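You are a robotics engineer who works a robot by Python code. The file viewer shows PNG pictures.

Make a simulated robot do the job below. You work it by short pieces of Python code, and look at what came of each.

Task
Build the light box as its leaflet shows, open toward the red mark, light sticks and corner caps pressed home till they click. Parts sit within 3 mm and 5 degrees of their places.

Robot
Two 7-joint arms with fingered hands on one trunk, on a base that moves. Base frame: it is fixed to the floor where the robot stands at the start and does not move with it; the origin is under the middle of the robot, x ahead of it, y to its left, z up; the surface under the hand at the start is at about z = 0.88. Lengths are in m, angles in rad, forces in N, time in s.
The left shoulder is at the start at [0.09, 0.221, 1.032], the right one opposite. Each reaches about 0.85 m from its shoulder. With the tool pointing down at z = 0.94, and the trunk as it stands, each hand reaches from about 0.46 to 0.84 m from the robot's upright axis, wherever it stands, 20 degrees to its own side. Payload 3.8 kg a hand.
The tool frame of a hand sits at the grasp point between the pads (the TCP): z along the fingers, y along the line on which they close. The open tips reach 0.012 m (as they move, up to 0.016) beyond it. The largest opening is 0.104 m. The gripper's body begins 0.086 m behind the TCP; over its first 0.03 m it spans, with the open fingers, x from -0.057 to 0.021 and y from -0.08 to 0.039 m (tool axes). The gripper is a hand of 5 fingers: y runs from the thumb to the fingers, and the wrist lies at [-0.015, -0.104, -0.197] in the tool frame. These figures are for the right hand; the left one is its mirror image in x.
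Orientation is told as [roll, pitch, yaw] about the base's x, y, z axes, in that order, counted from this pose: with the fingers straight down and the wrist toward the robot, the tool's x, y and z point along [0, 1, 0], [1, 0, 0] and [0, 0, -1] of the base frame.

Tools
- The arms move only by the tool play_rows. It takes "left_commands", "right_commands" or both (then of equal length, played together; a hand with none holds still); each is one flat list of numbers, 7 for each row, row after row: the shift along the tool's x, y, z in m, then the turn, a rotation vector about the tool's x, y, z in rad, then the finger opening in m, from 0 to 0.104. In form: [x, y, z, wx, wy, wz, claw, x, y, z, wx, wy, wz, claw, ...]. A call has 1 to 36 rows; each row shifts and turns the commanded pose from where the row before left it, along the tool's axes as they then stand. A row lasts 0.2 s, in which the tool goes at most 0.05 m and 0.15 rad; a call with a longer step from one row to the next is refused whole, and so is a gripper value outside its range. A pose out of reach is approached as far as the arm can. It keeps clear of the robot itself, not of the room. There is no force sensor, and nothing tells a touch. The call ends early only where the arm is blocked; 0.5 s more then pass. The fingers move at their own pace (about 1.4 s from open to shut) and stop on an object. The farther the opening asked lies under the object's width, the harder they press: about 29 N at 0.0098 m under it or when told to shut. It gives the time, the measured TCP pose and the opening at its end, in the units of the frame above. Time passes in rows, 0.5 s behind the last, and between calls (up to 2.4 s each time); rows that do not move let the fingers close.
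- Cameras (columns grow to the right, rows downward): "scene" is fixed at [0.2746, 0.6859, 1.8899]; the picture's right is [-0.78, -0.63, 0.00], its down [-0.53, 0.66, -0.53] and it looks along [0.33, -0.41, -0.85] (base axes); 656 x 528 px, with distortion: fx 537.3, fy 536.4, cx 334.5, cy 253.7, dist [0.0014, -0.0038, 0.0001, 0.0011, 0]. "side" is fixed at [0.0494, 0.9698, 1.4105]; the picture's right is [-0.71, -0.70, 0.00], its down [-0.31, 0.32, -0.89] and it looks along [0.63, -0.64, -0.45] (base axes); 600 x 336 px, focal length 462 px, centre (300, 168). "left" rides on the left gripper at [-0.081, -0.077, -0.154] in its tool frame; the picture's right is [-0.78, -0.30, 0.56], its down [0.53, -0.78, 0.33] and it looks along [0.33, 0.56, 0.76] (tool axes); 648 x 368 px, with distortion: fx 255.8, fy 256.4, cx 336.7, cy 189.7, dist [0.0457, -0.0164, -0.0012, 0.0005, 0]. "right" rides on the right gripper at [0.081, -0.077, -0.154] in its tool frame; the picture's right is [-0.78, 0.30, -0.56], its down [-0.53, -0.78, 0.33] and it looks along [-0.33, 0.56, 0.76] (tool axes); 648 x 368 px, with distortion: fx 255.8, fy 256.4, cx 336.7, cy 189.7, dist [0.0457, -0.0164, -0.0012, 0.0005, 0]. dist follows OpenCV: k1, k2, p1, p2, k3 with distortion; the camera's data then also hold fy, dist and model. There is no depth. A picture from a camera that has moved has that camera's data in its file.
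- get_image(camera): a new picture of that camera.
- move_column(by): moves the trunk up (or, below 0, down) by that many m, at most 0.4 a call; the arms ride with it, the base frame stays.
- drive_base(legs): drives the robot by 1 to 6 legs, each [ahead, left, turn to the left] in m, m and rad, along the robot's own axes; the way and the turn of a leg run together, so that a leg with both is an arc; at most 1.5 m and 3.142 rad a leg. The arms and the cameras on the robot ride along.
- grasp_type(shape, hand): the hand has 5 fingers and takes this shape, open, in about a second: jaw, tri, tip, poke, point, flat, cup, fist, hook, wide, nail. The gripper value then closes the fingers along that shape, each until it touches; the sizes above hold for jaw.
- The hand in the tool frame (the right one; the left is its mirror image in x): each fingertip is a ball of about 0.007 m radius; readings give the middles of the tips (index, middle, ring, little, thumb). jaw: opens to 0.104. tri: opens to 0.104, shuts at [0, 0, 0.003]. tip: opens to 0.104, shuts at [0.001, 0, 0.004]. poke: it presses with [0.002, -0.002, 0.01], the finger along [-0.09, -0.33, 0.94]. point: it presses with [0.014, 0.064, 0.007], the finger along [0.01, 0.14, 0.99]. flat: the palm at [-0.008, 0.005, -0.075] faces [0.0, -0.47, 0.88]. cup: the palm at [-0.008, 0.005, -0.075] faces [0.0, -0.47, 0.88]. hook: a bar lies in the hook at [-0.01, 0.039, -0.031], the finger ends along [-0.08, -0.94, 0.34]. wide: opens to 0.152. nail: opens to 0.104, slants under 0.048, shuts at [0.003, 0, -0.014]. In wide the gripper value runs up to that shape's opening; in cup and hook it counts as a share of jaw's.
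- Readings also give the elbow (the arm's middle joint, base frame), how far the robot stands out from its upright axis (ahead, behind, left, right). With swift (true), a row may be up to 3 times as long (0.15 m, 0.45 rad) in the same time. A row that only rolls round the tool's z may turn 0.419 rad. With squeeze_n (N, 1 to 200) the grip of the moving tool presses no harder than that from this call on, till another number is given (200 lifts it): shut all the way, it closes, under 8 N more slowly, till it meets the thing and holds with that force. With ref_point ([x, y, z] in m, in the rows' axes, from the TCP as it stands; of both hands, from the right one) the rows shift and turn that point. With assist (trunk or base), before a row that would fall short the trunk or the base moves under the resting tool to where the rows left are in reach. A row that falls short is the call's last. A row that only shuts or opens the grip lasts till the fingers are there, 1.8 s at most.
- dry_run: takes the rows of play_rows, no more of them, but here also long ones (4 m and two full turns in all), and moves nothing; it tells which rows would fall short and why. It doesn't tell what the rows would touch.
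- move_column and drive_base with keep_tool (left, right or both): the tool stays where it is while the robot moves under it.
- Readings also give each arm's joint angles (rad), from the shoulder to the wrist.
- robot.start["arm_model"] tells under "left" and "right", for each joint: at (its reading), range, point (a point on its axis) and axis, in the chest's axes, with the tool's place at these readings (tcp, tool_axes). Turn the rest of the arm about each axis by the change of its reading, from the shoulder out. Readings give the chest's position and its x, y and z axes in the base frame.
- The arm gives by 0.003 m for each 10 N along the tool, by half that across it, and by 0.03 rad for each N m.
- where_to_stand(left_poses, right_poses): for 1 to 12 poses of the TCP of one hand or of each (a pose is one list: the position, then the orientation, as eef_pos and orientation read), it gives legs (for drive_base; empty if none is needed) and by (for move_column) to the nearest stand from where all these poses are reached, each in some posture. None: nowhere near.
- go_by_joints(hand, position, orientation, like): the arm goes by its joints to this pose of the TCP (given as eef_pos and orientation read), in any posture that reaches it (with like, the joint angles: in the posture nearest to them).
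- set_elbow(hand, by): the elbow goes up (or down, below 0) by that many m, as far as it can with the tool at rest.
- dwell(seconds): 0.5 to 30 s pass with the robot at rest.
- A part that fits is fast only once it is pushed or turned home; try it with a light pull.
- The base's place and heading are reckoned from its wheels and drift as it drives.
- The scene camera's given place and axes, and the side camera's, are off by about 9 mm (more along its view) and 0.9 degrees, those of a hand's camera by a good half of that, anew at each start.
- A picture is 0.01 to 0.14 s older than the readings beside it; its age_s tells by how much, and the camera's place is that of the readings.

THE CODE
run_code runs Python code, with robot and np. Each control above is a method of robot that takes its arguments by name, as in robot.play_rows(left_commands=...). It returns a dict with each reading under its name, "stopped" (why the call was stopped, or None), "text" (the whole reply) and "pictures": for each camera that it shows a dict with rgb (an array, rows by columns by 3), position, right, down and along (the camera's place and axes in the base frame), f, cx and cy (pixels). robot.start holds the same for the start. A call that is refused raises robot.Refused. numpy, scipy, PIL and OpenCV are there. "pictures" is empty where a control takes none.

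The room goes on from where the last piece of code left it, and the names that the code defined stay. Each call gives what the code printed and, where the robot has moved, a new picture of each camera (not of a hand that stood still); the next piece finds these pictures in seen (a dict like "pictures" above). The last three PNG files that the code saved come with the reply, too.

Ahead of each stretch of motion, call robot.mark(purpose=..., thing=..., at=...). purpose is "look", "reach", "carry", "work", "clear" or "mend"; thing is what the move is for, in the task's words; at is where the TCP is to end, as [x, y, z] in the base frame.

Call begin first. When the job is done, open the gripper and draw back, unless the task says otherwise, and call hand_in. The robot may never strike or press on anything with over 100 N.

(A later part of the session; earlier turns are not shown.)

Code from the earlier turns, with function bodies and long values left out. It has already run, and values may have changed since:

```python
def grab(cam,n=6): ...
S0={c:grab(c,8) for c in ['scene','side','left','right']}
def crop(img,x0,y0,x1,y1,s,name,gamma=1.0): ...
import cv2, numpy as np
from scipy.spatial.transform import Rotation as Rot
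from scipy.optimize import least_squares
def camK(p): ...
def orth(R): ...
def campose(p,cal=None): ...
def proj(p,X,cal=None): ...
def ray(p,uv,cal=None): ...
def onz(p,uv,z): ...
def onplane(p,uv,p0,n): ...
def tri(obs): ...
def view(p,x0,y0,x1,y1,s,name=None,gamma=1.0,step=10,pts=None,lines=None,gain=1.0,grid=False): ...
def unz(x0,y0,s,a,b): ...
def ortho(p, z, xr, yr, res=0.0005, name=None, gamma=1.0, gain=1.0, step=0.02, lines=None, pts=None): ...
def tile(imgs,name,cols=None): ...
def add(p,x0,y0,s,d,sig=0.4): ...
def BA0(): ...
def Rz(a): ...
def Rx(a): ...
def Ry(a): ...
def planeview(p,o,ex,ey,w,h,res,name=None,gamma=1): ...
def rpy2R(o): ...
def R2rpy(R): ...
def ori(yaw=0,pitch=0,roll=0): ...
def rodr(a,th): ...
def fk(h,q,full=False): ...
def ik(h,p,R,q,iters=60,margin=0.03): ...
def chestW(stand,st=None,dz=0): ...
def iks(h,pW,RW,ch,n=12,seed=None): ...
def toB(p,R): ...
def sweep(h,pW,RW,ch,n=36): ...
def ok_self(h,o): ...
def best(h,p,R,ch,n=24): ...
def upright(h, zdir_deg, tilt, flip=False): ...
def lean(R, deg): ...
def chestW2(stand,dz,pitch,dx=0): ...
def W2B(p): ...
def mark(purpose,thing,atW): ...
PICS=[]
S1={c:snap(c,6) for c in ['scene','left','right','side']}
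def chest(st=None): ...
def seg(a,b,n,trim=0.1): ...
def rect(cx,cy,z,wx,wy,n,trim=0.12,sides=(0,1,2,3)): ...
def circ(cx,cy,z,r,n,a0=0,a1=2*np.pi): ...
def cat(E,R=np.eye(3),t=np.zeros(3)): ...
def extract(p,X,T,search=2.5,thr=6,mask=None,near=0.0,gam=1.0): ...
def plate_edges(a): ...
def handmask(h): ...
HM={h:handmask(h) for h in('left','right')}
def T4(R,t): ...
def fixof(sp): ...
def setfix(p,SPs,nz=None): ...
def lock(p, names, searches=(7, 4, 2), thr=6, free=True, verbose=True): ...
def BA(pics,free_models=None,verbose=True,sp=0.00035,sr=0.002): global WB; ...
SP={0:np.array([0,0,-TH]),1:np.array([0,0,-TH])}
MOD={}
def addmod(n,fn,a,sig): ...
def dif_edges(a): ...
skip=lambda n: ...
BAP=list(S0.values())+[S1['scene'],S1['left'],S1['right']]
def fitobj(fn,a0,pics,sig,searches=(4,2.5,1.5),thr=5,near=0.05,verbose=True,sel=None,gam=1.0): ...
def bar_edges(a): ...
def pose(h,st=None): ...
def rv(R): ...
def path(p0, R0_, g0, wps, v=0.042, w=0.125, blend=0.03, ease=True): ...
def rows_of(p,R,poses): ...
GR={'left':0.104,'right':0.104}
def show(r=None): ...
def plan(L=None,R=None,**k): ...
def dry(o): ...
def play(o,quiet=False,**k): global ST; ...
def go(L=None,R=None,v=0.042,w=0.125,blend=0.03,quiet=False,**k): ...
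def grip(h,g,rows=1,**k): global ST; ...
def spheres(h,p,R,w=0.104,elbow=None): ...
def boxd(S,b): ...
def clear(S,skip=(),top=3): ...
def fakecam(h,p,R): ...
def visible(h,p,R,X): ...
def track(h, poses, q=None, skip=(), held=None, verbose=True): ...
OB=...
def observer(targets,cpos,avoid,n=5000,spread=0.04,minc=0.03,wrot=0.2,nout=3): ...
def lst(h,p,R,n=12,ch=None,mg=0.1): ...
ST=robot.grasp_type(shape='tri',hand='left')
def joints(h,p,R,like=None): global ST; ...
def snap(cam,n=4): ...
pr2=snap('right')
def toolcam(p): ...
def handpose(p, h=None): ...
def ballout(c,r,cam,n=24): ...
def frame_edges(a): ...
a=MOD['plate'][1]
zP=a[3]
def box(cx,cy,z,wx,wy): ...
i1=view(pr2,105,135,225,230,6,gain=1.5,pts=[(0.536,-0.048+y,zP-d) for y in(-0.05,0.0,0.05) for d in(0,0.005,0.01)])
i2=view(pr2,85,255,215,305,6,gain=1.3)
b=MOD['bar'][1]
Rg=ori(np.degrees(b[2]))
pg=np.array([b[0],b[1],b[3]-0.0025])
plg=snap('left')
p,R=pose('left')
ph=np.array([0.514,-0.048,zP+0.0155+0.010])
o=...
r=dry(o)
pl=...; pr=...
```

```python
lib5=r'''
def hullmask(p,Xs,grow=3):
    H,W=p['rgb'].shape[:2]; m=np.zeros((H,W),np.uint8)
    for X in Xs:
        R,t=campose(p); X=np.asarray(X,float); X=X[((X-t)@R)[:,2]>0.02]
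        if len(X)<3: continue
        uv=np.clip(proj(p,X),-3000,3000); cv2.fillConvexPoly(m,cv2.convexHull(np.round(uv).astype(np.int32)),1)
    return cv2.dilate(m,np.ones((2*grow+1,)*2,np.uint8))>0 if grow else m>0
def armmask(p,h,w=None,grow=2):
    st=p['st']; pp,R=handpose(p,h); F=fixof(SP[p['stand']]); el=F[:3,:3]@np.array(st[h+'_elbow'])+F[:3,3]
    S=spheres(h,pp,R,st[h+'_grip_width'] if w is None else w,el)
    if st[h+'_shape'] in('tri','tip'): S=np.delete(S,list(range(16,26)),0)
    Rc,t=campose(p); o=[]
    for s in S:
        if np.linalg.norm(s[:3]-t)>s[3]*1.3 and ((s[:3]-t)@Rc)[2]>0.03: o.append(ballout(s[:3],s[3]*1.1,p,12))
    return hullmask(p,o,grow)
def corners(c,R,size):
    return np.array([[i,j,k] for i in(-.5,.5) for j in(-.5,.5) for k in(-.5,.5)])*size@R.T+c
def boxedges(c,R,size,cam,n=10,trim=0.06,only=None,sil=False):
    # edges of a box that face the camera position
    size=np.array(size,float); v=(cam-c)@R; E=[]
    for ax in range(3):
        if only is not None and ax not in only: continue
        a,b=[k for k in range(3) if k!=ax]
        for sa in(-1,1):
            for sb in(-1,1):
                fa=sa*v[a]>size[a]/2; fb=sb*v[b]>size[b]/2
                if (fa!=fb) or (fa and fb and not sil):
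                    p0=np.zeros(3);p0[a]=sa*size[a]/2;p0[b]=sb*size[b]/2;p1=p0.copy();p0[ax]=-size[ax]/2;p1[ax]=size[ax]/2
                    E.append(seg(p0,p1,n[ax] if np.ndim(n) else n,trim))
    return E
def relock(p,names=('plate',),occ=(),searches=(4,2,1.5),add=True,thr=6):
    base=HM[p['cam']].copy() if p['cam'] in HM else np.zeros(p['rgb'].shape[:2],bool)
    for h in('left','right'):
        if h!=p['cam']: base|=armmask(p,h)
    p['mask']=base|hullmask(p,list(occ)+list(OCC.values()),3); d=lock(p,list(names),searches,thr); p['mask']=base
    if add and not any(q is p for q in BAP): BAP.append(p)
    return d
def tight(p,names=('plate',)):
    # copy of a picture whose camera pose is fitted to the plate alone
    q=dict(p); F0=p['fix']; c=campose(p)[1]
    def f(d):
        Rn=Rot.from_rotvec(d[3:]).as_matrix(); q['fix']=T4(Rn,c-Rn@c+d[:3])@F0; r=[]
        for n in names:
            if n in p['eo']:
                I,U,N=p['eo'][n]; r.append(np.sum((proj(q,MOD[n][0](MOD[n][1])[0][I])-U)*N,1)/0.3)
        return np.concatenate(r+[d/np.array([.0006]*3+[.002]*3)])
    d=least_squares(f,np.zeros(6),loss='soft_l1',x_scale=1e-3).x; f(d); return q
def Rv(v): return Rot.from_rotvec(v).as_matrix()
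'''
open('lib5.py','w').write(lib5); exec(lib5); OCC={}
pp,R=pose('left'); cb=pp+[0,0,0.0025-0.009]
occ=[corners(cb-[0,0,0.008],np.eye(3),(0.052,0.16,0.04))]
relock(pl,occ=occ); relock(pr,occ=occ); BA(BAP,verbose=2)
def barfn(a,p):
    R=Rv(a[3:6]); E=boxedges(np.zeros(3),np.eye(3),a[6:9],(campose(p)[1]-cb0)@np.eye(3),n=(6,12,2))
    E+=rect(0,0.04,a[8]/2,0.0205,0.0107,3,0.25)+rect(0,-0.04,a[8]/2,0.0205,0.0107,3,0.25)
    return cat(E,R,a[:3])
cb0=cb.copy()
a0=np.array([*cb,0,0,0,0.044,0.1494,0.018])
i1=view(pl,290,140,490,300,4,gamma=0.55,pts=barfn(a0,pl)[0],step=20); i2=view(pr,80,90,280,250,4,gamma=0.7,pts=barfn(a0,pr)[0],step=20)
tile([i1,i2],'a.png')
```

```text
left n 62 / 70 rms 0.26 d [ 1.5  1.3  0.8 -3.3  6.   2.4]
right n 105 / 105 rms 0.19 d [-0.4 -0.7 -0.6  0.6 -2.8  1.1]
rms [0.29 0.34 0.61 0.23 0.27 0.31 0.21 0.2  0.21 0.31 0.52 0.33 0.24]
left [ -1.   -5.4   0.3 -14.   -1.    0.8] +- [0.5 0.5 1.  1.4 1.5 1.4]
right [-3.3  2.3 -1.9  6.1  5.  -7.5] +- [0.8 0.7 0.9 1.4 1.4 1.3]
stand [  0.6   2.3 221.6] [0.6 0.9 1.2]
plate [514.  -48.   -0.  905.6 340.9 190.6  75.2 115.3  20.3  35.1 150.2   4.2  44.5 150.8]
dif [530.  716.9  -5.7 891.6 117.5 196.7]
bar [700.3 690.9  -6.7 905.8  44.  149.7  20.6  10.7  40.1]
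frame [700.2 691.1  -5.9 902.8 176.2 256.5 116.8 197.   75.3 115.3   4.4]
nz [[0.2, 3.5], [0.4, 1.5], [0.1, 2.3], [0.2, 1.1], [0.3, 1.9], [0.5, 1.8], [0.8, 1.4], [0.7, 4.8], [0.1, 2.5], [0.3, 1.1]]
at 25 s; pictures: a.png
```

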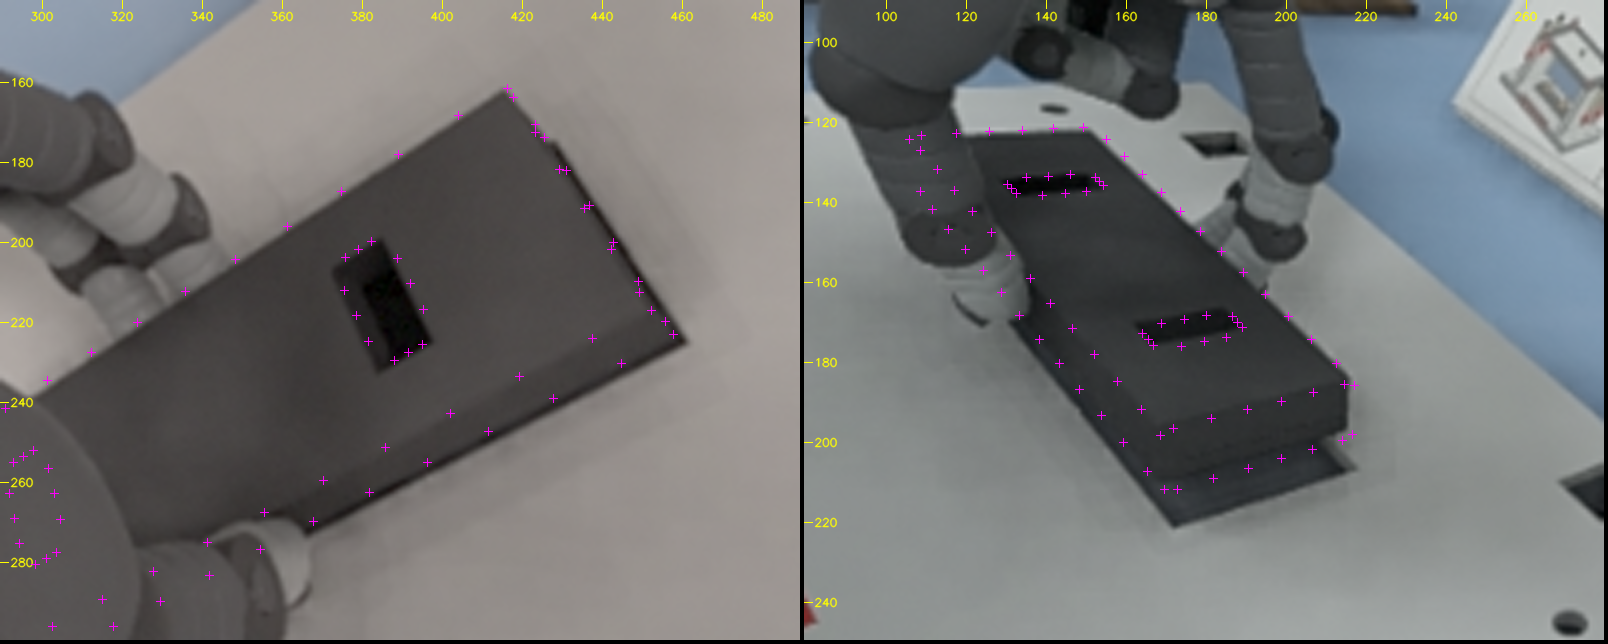

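```python
ql,qr=tight(pl),tight(pr)
a0=np.array([*(cb+[0,0,0.002]),0,0,0,0.044,0.1496,0.016])
a=fitobj(barfn,a0,[ql,qr],[.003,.003,.003,.03,.05,.03,.001,.001,.002],searches=(2.5,1.5,1.2),thr=2.5,near=0.15,sel=True)
i1=view(ql,290,140,490,300,4,gamma=0.55,pts=barfn(a,ql)[0],step=20); i2=view(qr,80,90,280,250,4,gamma=0.7,pts=barfn(a,qr)[0],step=20)
tile([i1,i2],'a.png'); show(); print(ST['left_fingertips'])
```

```text
fit [511.6 -47.8 927.  -23.5   7.2  -6.1  43.5 151.7  17.1] sd [ 0.2  0.2  0.4  4.  11.2  3.6  0.3  0.5  0.6] n [44, 47] med 0.12
t 24.8 stopped None
 left p [512.9 -47.7 932.2] rpy [-0.4  0.1 -0.1] w 33.7 q [ 1.59  0.16 -1.56  1.57  0.83 -1.67  1.72]
 right p [ 546.3 -264.6  978.5] rpy [ 25.3 -23.9  28.3] w 104.0 q [ 1.28  0.77 -0.93  0.85  2.24 -1.3  -0.94] 
 chest [0.0867, 0.1654, 1.1696] base [0.0832, 0.1661, -0.565]
[[-0.0076, 0.0247, 0.0043], [0.0079, 0.0239, 0.0034], [0.0252, -0.0047, -0.0658], [0.0378, -0.0057, -0.0696], [-0.0001, -0.0281, 0.0035]]
at 25 s; pictures: a.png
```

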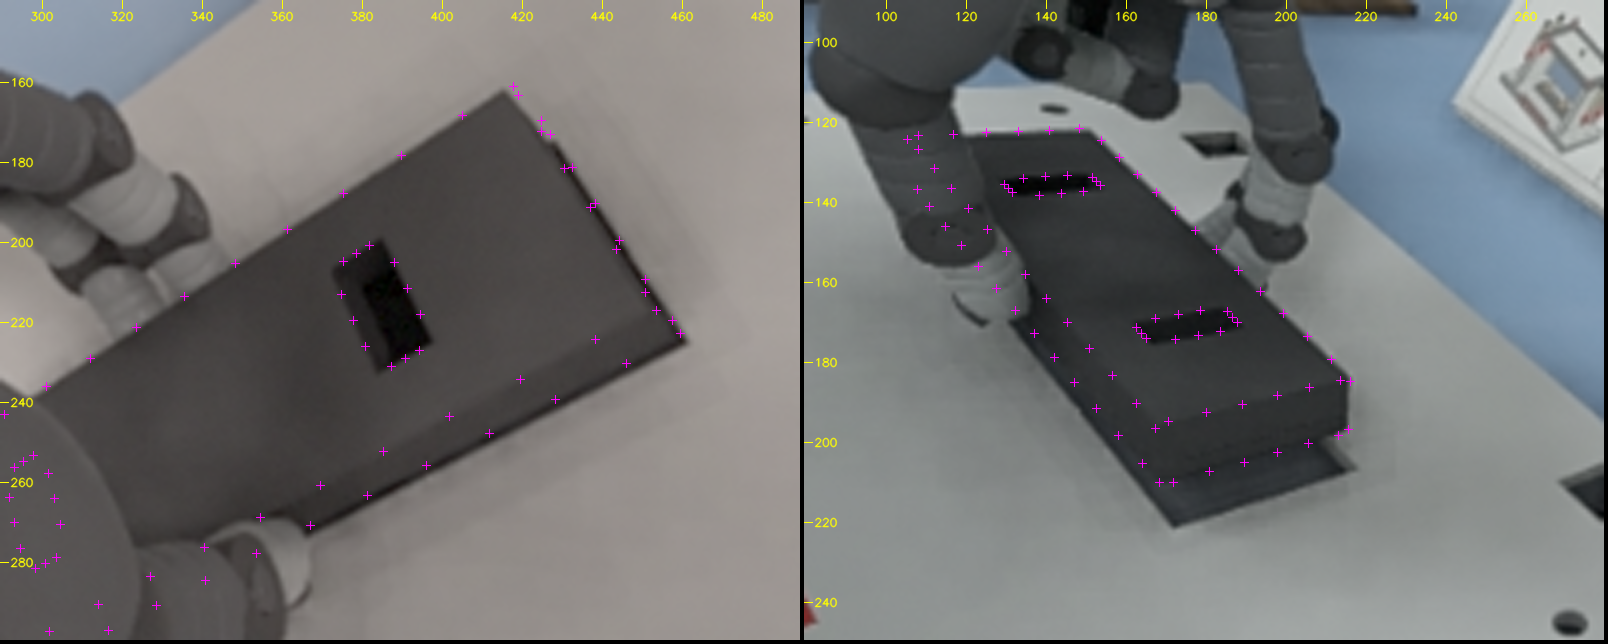

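```python
def holefn(a): return cat(rect(0,0,0,a[2],a[2],5,0.2),np.eye(3),np.array([a[0],a[1],MOD['plate'][1][3]]))
for gam in(1,2.2):
    for p,nm,hs in((pl,'pl',[(0.4388,-0.1633),(0.5892,-0.1633)]),(pr2,'pr2',[(0.4388,-0.1633),(0.5892,0.0673)]),(S1['right'],'r1',[(0.4388,0.0673),(0.5892,-0.1633)]),(S1['scene'],'sc',[(0.4388,0.0673)])):
        q=tight(p)
        for hh in hs:
            a=fitobj(holefn,[*hh,0.0203],[q],[.002]*3,searches=(2,1.5),verbose=False,gam=gam,near=0.3); print(gam,nm,np.round(a*1000,2),'mm/px %.2f'%(np.linalg.norm(campose(q)[1]-[*hh,0.905])/p['f']*1000))
def barfn(a,p):
    R=Rv(a[3:6]); cam=campose(p)[1]-cb0
    if p['cam']=='right': E=boxedges(np.zeros(3),np.eye(3),a[6:9],cam,n=(8,14,2)); E=[e for e in E if not(np.all(e[0][:,0]<0) and np.all(e[0][:,2]<0) and abs(e[1][0,1])>0.9)]
    else:
        w,l,h=a[6:9]/2; E=[seg((w,-l,h),(w,0,h),12),seg((w,-l,h),(w-0.009,-l,h),3,0.2),seg((-w,-l,h),(-w,-0.02,h),6)]
    E+=rect(0,0.04,a[8]/2,0.0206,0.0107,4,0.25)+rect(0,-0.04,a[8]/2,0.0206,0.0107,4,0.25)
    return cat(E,R,a[:3])
a0=np.array([0.5116,-0.0478,0.927,-0.02,0,0,0.044,0.1497,0.016])
a=fitobj(barfn,a0,[ql,qr],[.003,.003,.003,.03,.05,.03,.0003,.0003,.002],searches=(2,1.5,1.2),thr=2,near=0.15,sel=True)
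i1=view(ql,290,140,490,300,4,gamma=0.55,pts=barfn(a,ql)[0],step=20); i2=view(qr,80,90,280,250,4,gamma=0.7,pts=barfn(a,qr)[0],step=20)
tile([i1,i2],'a.png')
```

```text
1 pl [ 438.73 -163.46   20.46] mm/px 0.74
1 pl [ 589.35 -163.35   20.34] mm/px 0.93
1 pr2 [ 438.81 -163.31   20.43] mm/px 1.01
1 pr2 [589.18  67.12  20.19] mm/px 1.85
1 r1 [438.7   67.23  20.26] mm/px 1.86
1 r1 [ 589.31 -163.14   19.83] mm/px 2.11
1 sc [439.21  66.61  19.55] mm/px 2.29
2.2 pl [ 438.76 -163.41   20.75] mm/px 0.74
2.2 pl [ 589.23 -163.32   20.89] mm/px 0.93
2.2 pr2 [ 438.82 -163.39   20.74] mm/px 1.01
2.2 pr2 [589.16  67.01  20.98] mm/px 1.85
2.2 r1 [438.8  67.3  20.9] mm/px 1.86
2.2 r1 [ 589.3  -163.23   20.86] mm/px 2.11
2.2 sc [439.2   66.61  21.03] mm/px 2.29
fit [511.6 -47.6 927.6 -15.8  13.4  -2.5  43.8 149.8  15.5] sd [ 0.2  0.2  0.3  3.4 14.3  3.8  0.4  0.5  0.4] n [36, 62] med 0.10
at 25 s; pictures: a.png
```

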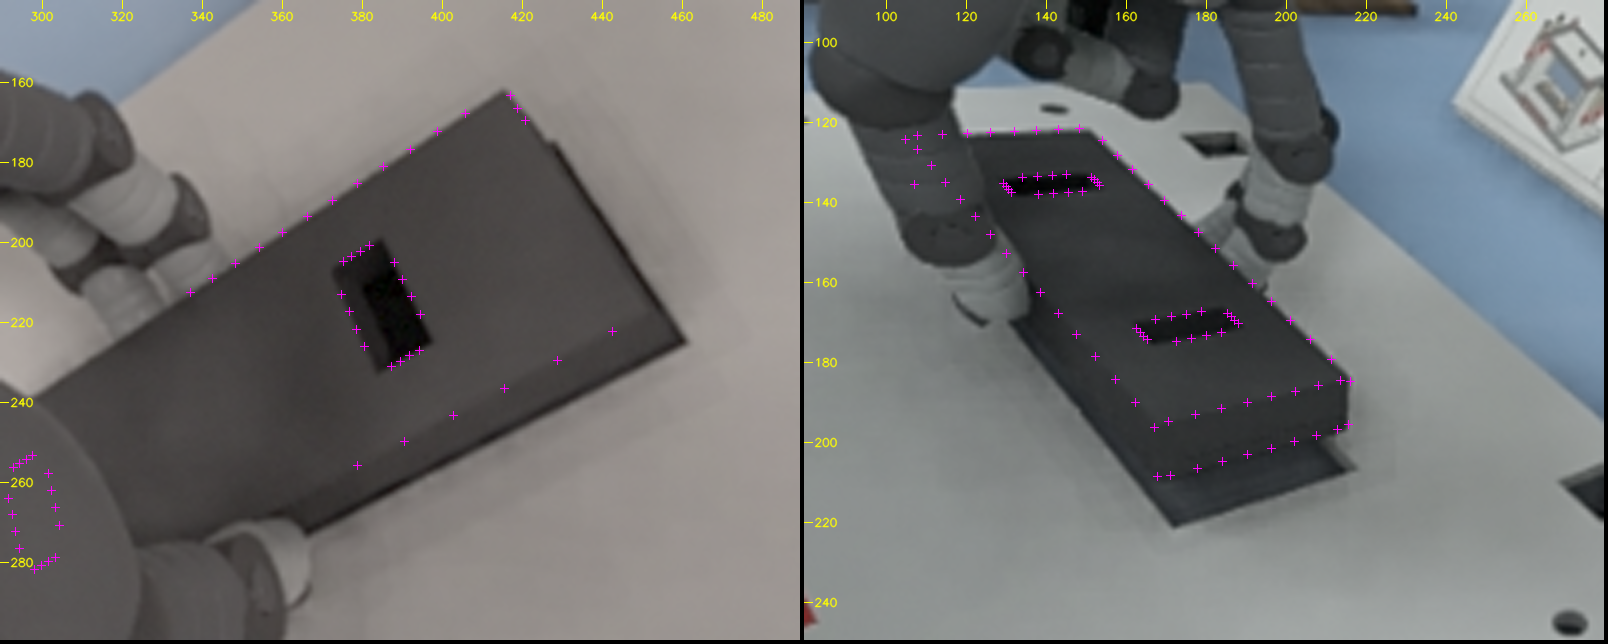

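```python
src=open('lib2.py').read()
src=src.replace("    I=[];U=[];G=[]\n","    gl=np.linalg.norm(gaussian_filter1d(profl,1.6,axis=1,order=1),axis=2)\n    I=[];U=[];G=[]\n")
src=src.replace("    prof=0\n","    prof=0; profl=0\n    if 'lin' not in p: p['lin']=(255*(img/255)**2.2).astype(np.float32)\n")
src=src.replace("cv2.INTER_CUBIC)/3\n","cv2.INTER_CUBIC)/3\n        profl=profl+cv2.remap(p['lin'],q[...,0].astype(np.float32),q[...,1].astype(np.float32),cv2.INTER_CUBIC)/3\n")
src=src.replace("        o=0.5*(gj[k-1]","        g0=gj[k]; gj=gl[j]; k0=k\n        while 1<k<len(s)-2 and abs(k-k0)<4 and max(gj[k-1],gj[k+1])>gj[k]: k+=1 if gj[k+1]>gj[k-1] else -1\n        if max(gj[k-1],gj[k+1])>gj[k]: continue\n        o=0.5*(gj[k-1]").replace("G.append(gj[k])","G.append(g0)")
open('lib2.py','w').write(src); exec(src)
# re-extract the stored matches
for p in BAP:
    for n,(I,U,N) in list(p.get('eo',{}).items()):
        X,T=MOD[n][0](MOD[n][1]); q=tight(p,tuple(p['eo'].keys()))
        I2,U2,N2,G=extract(q,X[I],T[I],1.3,2,near=0.3); p['eo'][n]=(I[I2],U2,N2)
BA(BAP,verbose=2)
ql,qr=tight(pl),tight(pr)
a=fitobj(barfn,a,[ql,qr],[.003,.003,.003,.03,.05,.03,.0005,.0005,.002],searches=(1.5,1.2),thr=2,near=0.15,sel=True)
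zP=MOD['plate'][1][3]
def moveobj(c,Ro,ct,Rt,h='left'):
    # hand pose that takes an object from (c,Ro) to (ct,Rt)
    p,R=pose(h); dR=Rt@Ro.T; return ct+dR@(p-c),dR@R
pt,Rt=moveobj(a[:3],Rv(a[3:6]*[1,0.5,1]),np.array([0.514,-0.048,zP+a[8]/2+0.0025]),np.eye(3))
mark('carry','dark bar',pt); go(L=[(pt,Rt,None,0.006)]); pl=snap('left'); pr=snap('right'); BARA=a
```

```text
rms [0.31 0.31 0.47 0.2  0.15 0.17 0.19 0.19 0.17 0.45 0.63 0.25 0.22]
left [ -1.1  -5.3   0.8 -13.7  -0.3   0.7] +- [0.5 0.5 1.  1.4 1.5 1.4]
right [-3.6  2.3 -1.3  5.8  5.1 -7.4] +- [0.8 0.7 0.9 1.4 1.4 1.3]
stand [  0.5   2.1 221.9] [0.6 0.9 1.2]
plate [514.  -48.   -0.  905.3 340.2 190.2  75.1 115.1  20.8  35.  150.2   4.5  45.  151.3]
dif [529.9 717.1  -5.2 891.4 116.5 196.1]
bar [700.4 691.   -6.5 905.4  43.7 149.5  21.2  11.3  40.1]
frame [700.4 691.2  -6.1 902.4 176.5 256.8 117.2 197.   75.2 115.3   4.6]
nz [[0.3, 3.6], [0.4, 1.6], [0.1, 2.8], [0.1, 1.2], [0.3, 2.0], [0.5, 1.8], [0.9, 1.4], [0.9, 5.5], [0.1, 2.5], [0.3, 1.0]]
fit [511.9 -47.7 927.5 -18.   -2.3  -4.   43.4 150.1  15.3] sd [ 0.2  0.2  0.3  3.6 16.7  3.6  0.4  0.6  0.5] n [36, 62] med 0.13
left miss mm [ 1.5 -2.1  0.5] deg [ 0.06 -0.18  0.17]
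t 25.9 stopped None
 left p [516.4 -50.3 920.7] rpy [ 0.7 -0.1  0.3] w 33.7 q [ 1.57  0.14 -1.58  1.53  0.82 -1.67  1.72]
 right p [ 546.3 -264.5  978.2] rpy [ 25.3 -23.9  28.4] w 104.0 q [ 1.28  0.77 -0.93  0.85  2.24 -1.3  -0.94] 
 chest [0.0868, 0.1653, 1.1696] base [0.0832, 0.1661, -0.565]
at 26 s; pictures: scene, left, side
```

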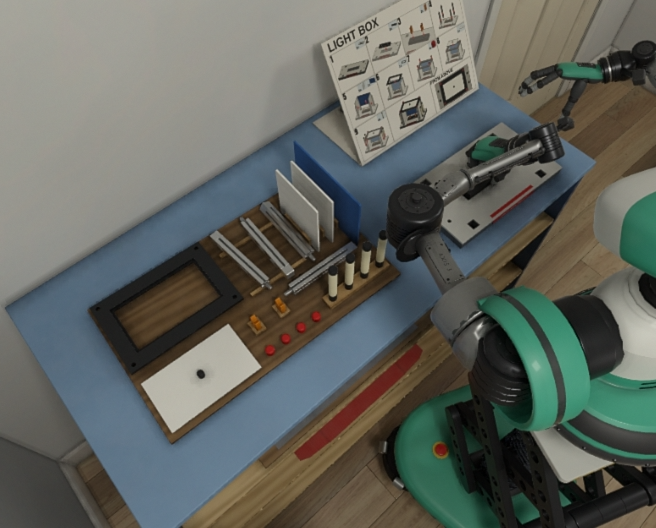

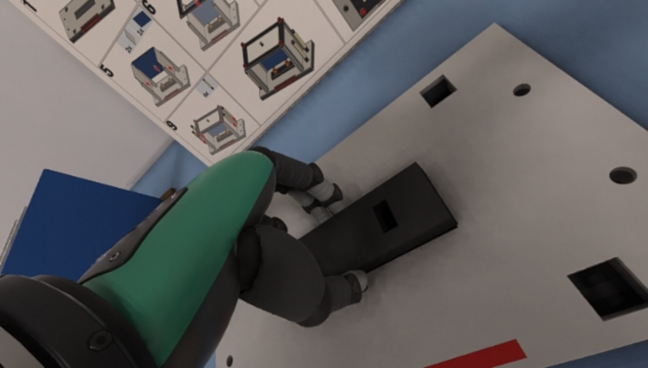

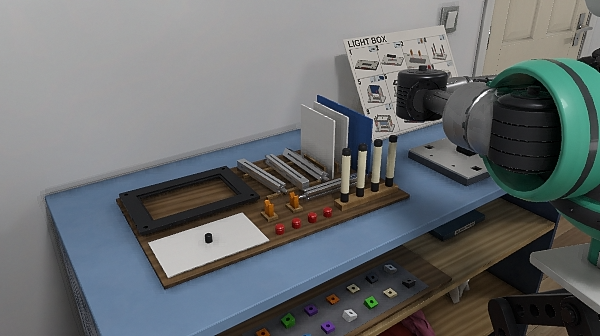

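```python
def vpose(p,names=('plate',),sp=0.003,sr=0.01):
    q=dict(p); F0=fixof(SP[p['stand']]); q['fix']=F0; c=campose(q)[1]
    def f(d):
        Rn=Rv(d[3:]); q['fix']=T4(Rn,c-Rn@c+d[:3])@F0; r=[]
        for n in names:
            if n in p['eo']:
                I,U,N=p['eo'][n]; r.append(np.sum((proj(q,MOD[n][0](MOD[n][1])[0][I])-U)*N,1)/0.3)
        return np.concatenate(r+[d/np.array([sp]*3+[sr]*3)])
    d=least_squares(f,np.zeros(6),loss='soft_l1',x_scale=1e-3).x; f(d); return q
pl_old=[p for p in BAP if p['cam']=='left'][-1]
pp,R=pose('left'); cb=pp+[0,0,-0.005]; cb0=cb.copy(); occ=[corners(cb-[0,0,0.004],np.eye(3),(0.052,0.16,0.03))]
relock(pl,occ=occ); relock(pr,occ=occ,add=False)
for p in(pl_old,pl):
    a_,b_=handpose(vpose(p)); c_,d_=pose('left',p['st']); print('vision',np.round(a_*1000,1),np.round(np.degrees(R2rpy(b_)),2),'reading',np.round(c_*1000,1),np.round(np.degrees(R2rpy(d_)),2))
    pc,Rc=chest(p['st']); f_,g_=fk('left',np.array(p['st']['left_joint angles'])); print('   fk',np.round((Rc@f_+pc)*1000,1))
ql,qr=tight(pl),tight(pr)
p0,R0_=pose('left',pl_old['st']); dR=R@R0_.T; a0=BARA.copy(); a0[:3]=pp+dR@(BARA[:3]-p0); a0[3:6]=rv(dR@Rv(BARA[3:6])); print(a0)
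a=fitobj(barfn,a0,[ql,qr],[.003,.003,.003,.03,.03,.03,.0002,.0002,.0002],searches=(2,1.2),thr=2,near=0.15,sel=True)
i1=view(ql,290,140,490,300,4,gamma=0.55,pts=barfn(a,ql)[0],step=20); i2=view(qr,80,90,280,250,4,gamma=0.7,pts=barfn(a,qr)[0],step=20)
tile([i1,i2],'a.png')
```

```text
left n 63 / 63 rms 0.16 d [1.7 0.2 1.4 0.9 4.5 0.6]
right n 106 / 108 rms 0.13 d [-0.3 -0.3 -0.1 -0.7 -1.3  0.7]
vision [512.7 -47.4 932.2] [-0.4   0.32  0.03] reading [512.8 -47.8 932.2] [-0.4   0.06 -0.06]
   fk [513.2 -47.6 932.4]
vision [517.4 -49.9 921.9] [0.75 0.2  0.37] reading [516.4 -50.3 920.7] [ 0.69 -0.06  0.34]
   fk [516.1 -49.9 920.8]
[ 0.5155 -0.0501  0.916   0.0011 -0.0043  0.0029  0.0434  0.1501  0.0153]
fit [514.3 -50.1 914.5 -10.5  -9.9   2.1  43.5 150.1  17.1] sd [ 0.3  0.2  0.3  4.  13.   3.8  0.3  0.3  0.4] n [37, 63] med 0.15
at 26 s; pictures: a.png
```

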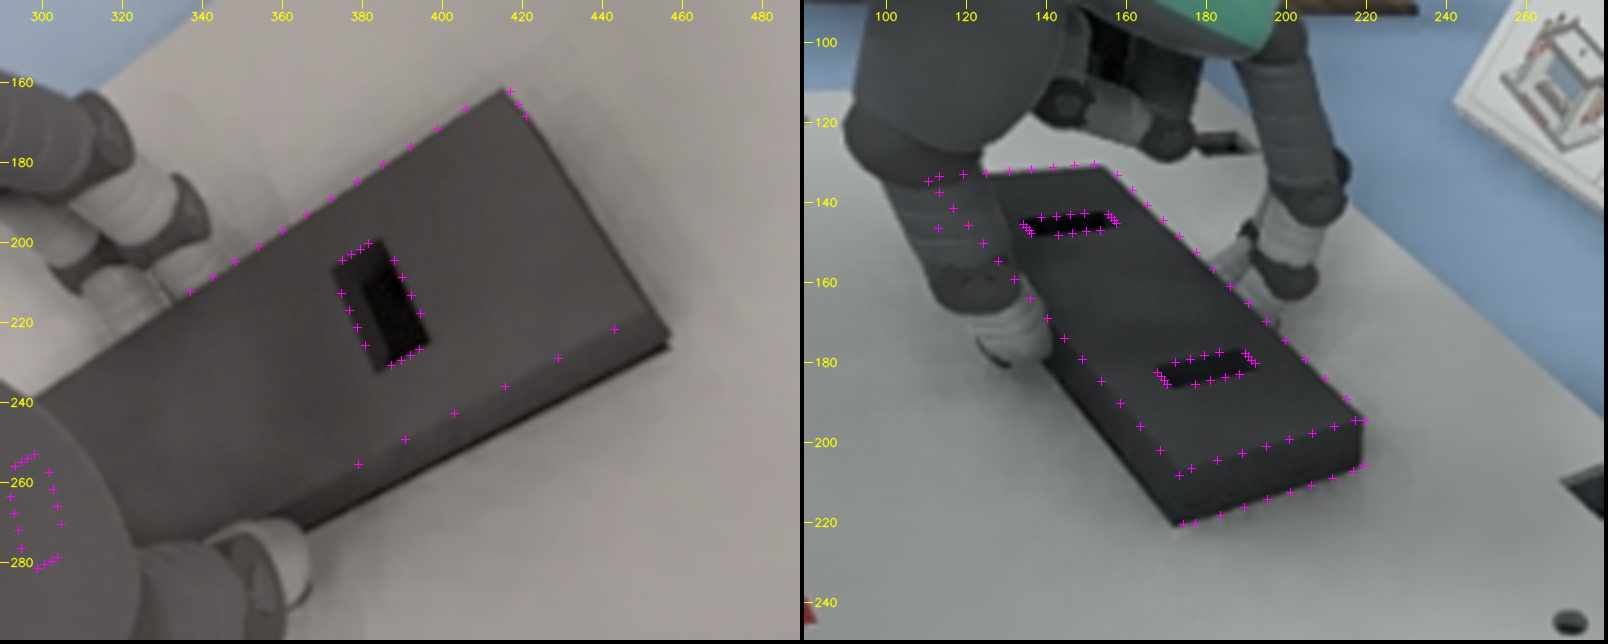

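```python
def camT(p): return T4(orth(np.array([p['right'],p['down'],p['along']],float).T),p['position'])
def toolT(st,h): return T4(rpy2R(st[h+'_orientation']),np.array(st[h+'_eef_pos']))
for h in('left','right'):
    for p in [S0[h]]+[p for p in PICS if p['cam']==h]:
        st=p.get('st',robot.start); M=np.linalg.inv(toolT(st,h))@camT(p); print(h,st['time_s'],np.round(M[:3,3]*1000,2),np.round(rv(M[:3,:3])*1000,1),p['age_s'])
print(ST['text'])
```

```text
left 0.0 [ -80.42  -75.68 -154.8 ] [ -672.2  -671.9 -2506.8] 0.041
left 4.8 [ -80.02  -76.77 -153.53] [ -668.7  -674.1 -2508.4] 0.048
left 14.6 [ -80.74  -75.87 -154.31] [ -677.8  -673.1 -2506. ] 0.054
left 19.1 [ -79.78  -78.35 -154.7 ] [ -676.5  -673.7 -2507.2] 0.056
left 24.8 [ -80.86  -75.68 -154.76] [ -674.1  -671.2 -2504.8] 0.032
left 25.9 [ -80.85  -78.04 -152.76] [ -675.3  -673.5 -2506.5] 0.028
right 0.0 [  81.5  -77.2 -154.7] [-673.6  671.3 2506.9] 0.034
right 4.8 [  80.92  -76.04 -155.02] [-674.   673.6 2509.8] 0.041
right 14.6 [  81.12  -76.88 -153.22] [-673.4  674.9 2506.7] 0.047
right 16.4 [  79.32  -77.44 -153.76] [-670.4  668.9 2506.6] 0.043
right 24.8 [  80.86  -76.53 -153.69] [-673.6  672.9 2507.8] 0.025
right 25.9 [  80.82  -76.44 -153.67] [-672.9  672.6 2507.9] 0.054
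time_s: 25.9
left_eef_pos: [0.4918, -0.1646, 0.9207]
left_orientation: [0.012, -0.001, -0.216]
left_grip_width: 0.0337
left_shape: tri
left_fingertips: [[-0.0076, 0.0247, 0.0043], [0.0079, 0.0239, 0.0034], [0.0252, -0.0047, -0.0658], [0.0378, -0.0057, -0.0696], [-0.0001, -0.0281, 0.0035]]
left_joint angles: [1.573, 0.136, -1.576, 1.534, 0.815, -1.667, 1.721]
left_elbow: [0.4907, 0.1846, 1.1274]
right_eef_pos: [0.4738, -0.3802, 0.9782]
right_orientation: [0.441, -0.418, 0.273]
right_grip_width: 0.104
right_shape: jaw
right_fingertips: [[0.0068, 0.0584, 0.0034], [-0.0115, 0.0586, 0.0039], [-0.0273, 0.0591, -0.0009], [-0.0424, 0.0568, -0.019], [-0.0001, -0.0584, 0.003]]
right_joint angles: [1.276, 0.771, -0.934, 0.853, 2.239, -1.297, -0.944]
right_elbow: [0.0801, -0.3119, 1.0899]
left joints allow a turn about the tool's z of: [2.793, -1.222]
trunk travel left (down, up): [-0.242, 0.214]
robot x, y, heading: [0.0832, 0.1661, -0.565]
stands out: [0.705, 0.368, 0.347, 0.5]
chest position: [0.0868, 0.1653, 1.1696]
chest axes: [[0.8392, -0.5299, -0.1219], [0.5339, 0.8455, 0.0001], [0.103, -0.0652, 0.9925]]
at 26 s; pictures: none, as the robot has not moved
```

```python
lib6=r'''
MOUNT={'left':T4(Rv([-0.6738,-0.6728,-2.5070]),[-0.0807,-0.0768,-0.1541]),'right':T4(Rv([-0.6738,0.6728,2.5070]),[0.0807,-0.0768,-0.1541])}
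def toolcam(p):
    q={k:v for k,v in p.items() if k!='fix'}; q['fix']=MOUNT[p['cam']]@np.linalg.inv(camT(p)); return q
def handpose(p,h=None):
    h=h or p['cam']
    M=p['fix']@camT(p)@np.linalg.inv(MOUNT[h]) if h==p['cam'] else fixof(SP[p['stand']])@toolT(p['st'],h)
    return M[:3,3],M[:3,:3]
def fakecam(h,p,R):
    q=dict(S0[h]); q['fix']=T4(R,p)@MOUNT[h]@np.linalg.inv(camT(q)); return q
def tight(p,names=('plate',)):
    q=dict(p); F0=fixof(SP[p['stand'] if p['cam'] in HM else 0]); q['fix']=F0; c=campose(q)[1]
    def f(d):
        Rn=Rv(d[3:]); q['fix']=T4(Rn,c-Rn@c+d[:3])@F0; r=[]
        for n in names:
            if n in p.get('eo',{}):
                I,U,N=p['eo'][n]; r.append(np.sum((proj(q,MOD[n][0](MOD[n][1])[0][I])-U)*N,1)/0.3)
        return np.concatenate(r+[d/np.array([.001]*3+[.0025]*3)])
    d=least_squares(f,np.zeros(6),loss='soft_l1',x_scale=1e-3).x; f(d); return q
'''
open('lib6.py','w').write(lib6); exec(lib6)
BA.__defaults__=(None,True,0.0008,0.002)
BA(BAP,verbose=2); zP=MOD['plate'][1][3]
for p in(pl_old,pl):
    a_,b_=handpose(tight(p)); c_,d_=pose('left',p['st']); print('vision',np.round(a_*1000,1),np.round(np.degrees(R2rpy(b_)),2),'reading',np.round(c_*1000,1),np.round(np.degrees(R2rpy(d_)),2))
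pr_old=[p for p in BAP if p['cam']=='right'][-1]
for pair,a0 in(((pl_old,pr_old),BARA),((pl,pr),a)):
    cb0=a0[:3].copy(); a0=a0.copy(); a0[6:]=[0.044,0.150,0.016]
    aa=fitobj(barfn,a0,[tight(p) for p in pair],[.003,.003,.003,.03,.03,.03,.00005,.00005,.00005],searches=(1.5,1.2),thr=2,near=0.15,sel=True)
    a_,b_=handpose(tight(pair[0])); print('in hand',np.round((aa[:3]-a_)@b_*1000,1))
```

```text
rms [0.32 0.3  0.43 0.18 0.16 0.17 0.18 0.17 0.15 0.4  0.55 0.2  0.21 0.28]
left [ -2.1  -6.3   0.3 -14.7   0.9   1.9] +- [0.5 0.6 1.2 1.4 1.4 1.4]
right [-3.3  2.  -1.9  5.7  6.  -6.9] +- [1.  0.8 1.1 1.4 1.5 1.4]
stand [  0.3   1.7 223. ] [0.7 1.1 1.4]
plate [514.  -48.   -0.  906.  340.3 190.2  75.1 115.2  20.8  35.1 150.2   4.5  45.  151.4]
dif [529.6 717.1  -5.4 892.6 116.4 195.9]
bar [699.9 691.   -6.3 906.5  43.6 149.3  21.1  11.3  40. ]
frame [699.9 691.2  -5.8 903.6 176.1 256.6 117.  197.   75.  115.2   4.6]
nz [[0.8, 3.4], [0.8, 1.6], [0.5, 2.2], [0.3, 1.0], [0.7, 1.3], [0.8, 1.9], [1.4, 1.6], [1.1, 5.6], [0.5, 2.1], [0.3, 1.0], [0.9, 1.6]]
vision [513.1 -47.5 932.4] [-0.32  0.25 -0.03] reading [512.7 -47.6 932.2] [-0.4   0.06 -0.  ]
vision [515.6 -49.8 920.2] [0.81 0.01 0.43] reading [516.3 -50.1 920.7] [ 0.69 -0.06  0.4 ]
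fit [511.8 -47.7 927.9 -17.3  12.6  -3.7  44.  150.   16. ] sd [ 0.2  0.2  0.3  3.1 11.2  3.7  0.1  0.1  0.1] n [36, 63] med 0.17
in hand [-0.1 -1.3  4.5]
fit [514.3 -50.  915.6  -7.9   1.2   3.9  44.  150.   16. ] sd [ 0.3  0.2  0.3  3.7 11.9  3.9  0.1  0.1  0.1] n [37, 63] med 0.21
in hand [-0.3 -1.3  4.6]
at 26 s; pictures: none, as the robot has not moved
```

```python
LOG=[]
def nudge(dp,dr=(0,0,0),about=None,h='left',n=2,hold=0,quiet=False,**k):
    # small move in W: shift dp, turn dr (rotation vector) about a point
    p,R=pose(h); dR=Rv(np.array(dr,float)); c=p if about is None else np.array(about); pt=c+np.array(dp)+dR@(p-c)
    ps=[(c+np.array(dp)*t+Rv(np.array(dr)*t)@(p-c),Rv(np.array(dr)*t)@R,GR[h]) for t in np.linspace(0,1,n+1)[1:]]
    r=play({h:ps+[ps[-1]]*hold},quiet=True,**k); p2,R2=pose(h)
    if not quiet: print('nudge cmd',np.round((pt-p)*1000,1),'read',np.round((p2-p)*1000,1),'rot cmd',np.round(np.degrees(dr),2),'read',np.round(np.degrees(rv(R2@R.T)),2),'w',ST[h+'_grip_width'])
    return r
def seebar(a0):
    global pl,pr,cb0
    pl=snap('left',3); pr=snap('right',3); cb0=a0[:3].copy(); occ=[corners(cb0-[0,0,0.004],np.eye(3),(0.052,0.16,0.03))]
    relock(pl,occ=occ,add=False); relock(pr,occ=occ,add=False)
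    a=fitobj(barfn,a0,[tight(pl),tight(pr)],[.003,.003,.003,.03,.03,.03,.00005,.00005,.00005],searches=(2.5,1.5,1.2),thr=2,near=0.1,sel=True)
    a_,b_=handpose(tight(pl)); print('hand',np.round(a_*1000,1),'in hand',np.round((a[:3]-a_)@b_*1000,1)); return a
nudge([-0.0003,0.002,0],[0.007,0,-0.0039],about=aa[:3])
a0=aa.copy(); a0[:2]=[0.514,-0.048]; aa=seebar(a0)
```

```text
nudge cmd [-0.3  2.  -0. ] read [-0.3  2.4 -0.4] rot cmd [ 0.4   0.   -0.22] read [ 0.74  0.12 -0.34] w 0.0337
left n 62 / 62 rms 0.12 d [ 1.2 -1.  -0.8 -1.6  0.3  1.8]
right n 108 / 108 rms 0.11 d [-0.4 -0.1 -0.1 -0.8 -1.6  0.6]
fit [513.8 -48.1 916.5  10.4   2.3  -3.4  44.  150.   16. ] sd [ 0.2  0.2  0.3  3.4 10.5  3.7  0.1  0.1  0.1] n [37, 61] med 0.16
hand [515.3 -48.  921. ] in hand [-0.2 -1.4  4.5]
at 27 s; pictures: scene, side
```

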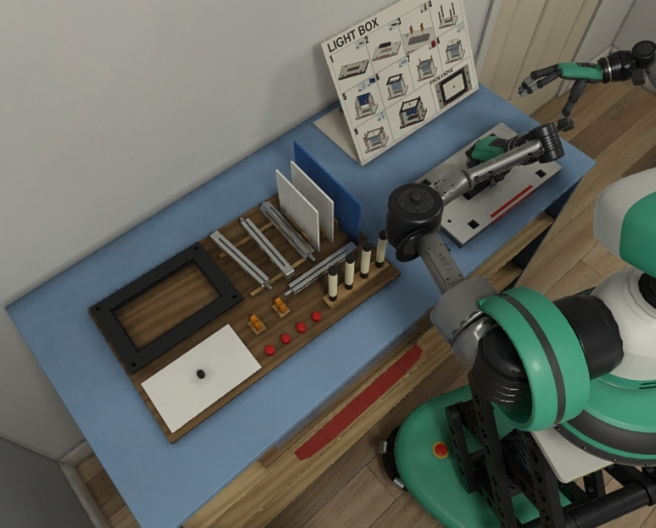

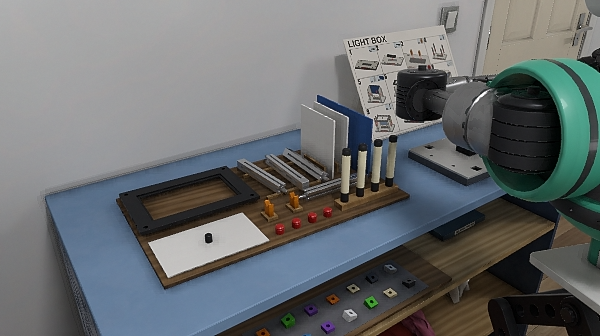

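```python
nudge([0.0001,0,-0.0055],[-0.004,0,0.0015],about=aa[:3],n=3)
a0=aa.copy(); a0[2]-=0.005; a0[3]=0; aa=seebar(a0)
i1=view(pl,290,140,490,300,3,gamma=0.55,step=20); i2=view(pr,80,90,280,250,3,gamma=0.7,step=20); tile([i1,i2],'a.png')
```

```text
nudge cmd [ 0.1  0.  -5.5] read [-0.2 -0.6 -2.4] rot cmd [-0.23  0.    0.09] read [-0.4   0.06 -0.11] w 0.0337
left n 60 / 60 rms 0.11 d [-0.2 -1.9  0.2  6.5  0.4 -1.3]
right n 107 / 109 rms 0.15 d [ 1.4  0.3 -0.1 -1.1  0.5 -1.9]
fit [514.1 -47.8 913.8  15.9   5.1  -3.2  44.  150.   16. ] sd [ 0.2  0.2  0.3  3.7 10.   3.7  0.1  0.1  0.1] n [37, 61] med 0.14
hand [515.5 -47.8 918.3] in hand [-0.2 -1.5  4.5]
at 27 s; pictures: scene, side, a.png
```

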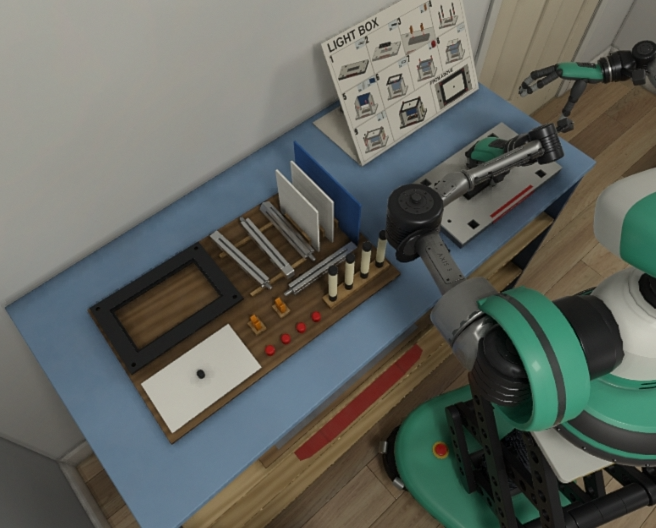

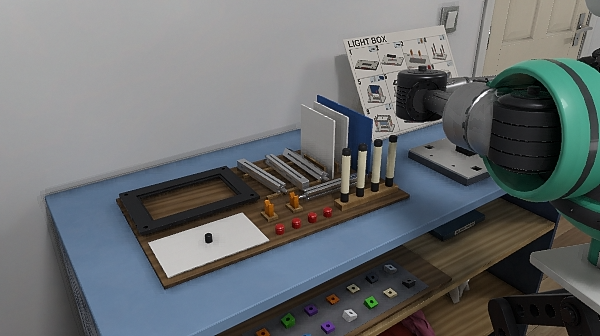

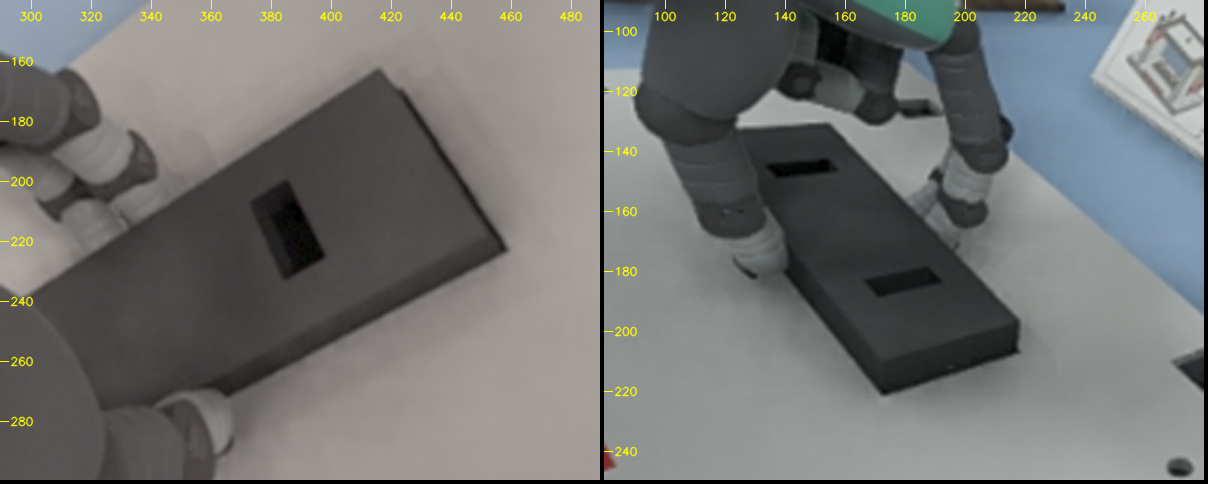

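```python
p,R=pose('left'); mark('clear','dark bar',p+[0,0,0.03])
ST=robot.play_rows(left_commands=[0,0,-0.002,0,0,0,0.0, 0,0,0,0,0,0,0.058, 0,0,-0.012,0,0,0,0.058, 0,0,-0.02,0,0,0,0.058]); GR['left']=0.058; show()
a0=aa.copy(); a0[2]=0.910; a0[3:6]=0; aa=seebar(a0)
i1=view(pl,290,140,490,300,3,gamma=0.55,step=20); i2=view(pr,80,90,280,250,3,gamma=0.7,step=20); tile([i1,i2],'a.png')
```

```text
t 29.3 stopped None
 left p [515.  -46.5 948.7] rpy [ 0.9  0.1 -0.1] w 59.4 q [ 1.6   0.15 -1.53  1.56  0.84 -1.71  1.69]
 right p [ 546.4 -264.3  978.4] rpy [ 25.3 -23.9  28.4] w 104.0 q [ 1.28  0.77 -0.93  0.85  2.24 -1.3  -0.94] 
 chest [0.0866, 0.1655, 1.1696] base [0.0832, 0.1662, -0.565]
left n 72 / 72 rms 0.12 d [-0.4 -0.4  0.6  0.5  0.  -1.4]
right n 124 / 124 rms 0.12 d [ 1.1  0.4 -0.  -1.3  0.1 -1.9]
fit [513.8 -48.2 911.3   0.   -1.9  -0.9  43.9 150.   16. ] sd [0.2 0.3 0.3 2.8 9.9 3.  0.1 0.1 0.1] n [45, 72] med 0.13
hand [514.  -46.8 949.2] in hand [-2.1 -0.1 37.9]
at 29 s; pictures: scene, left, side, a.png
```

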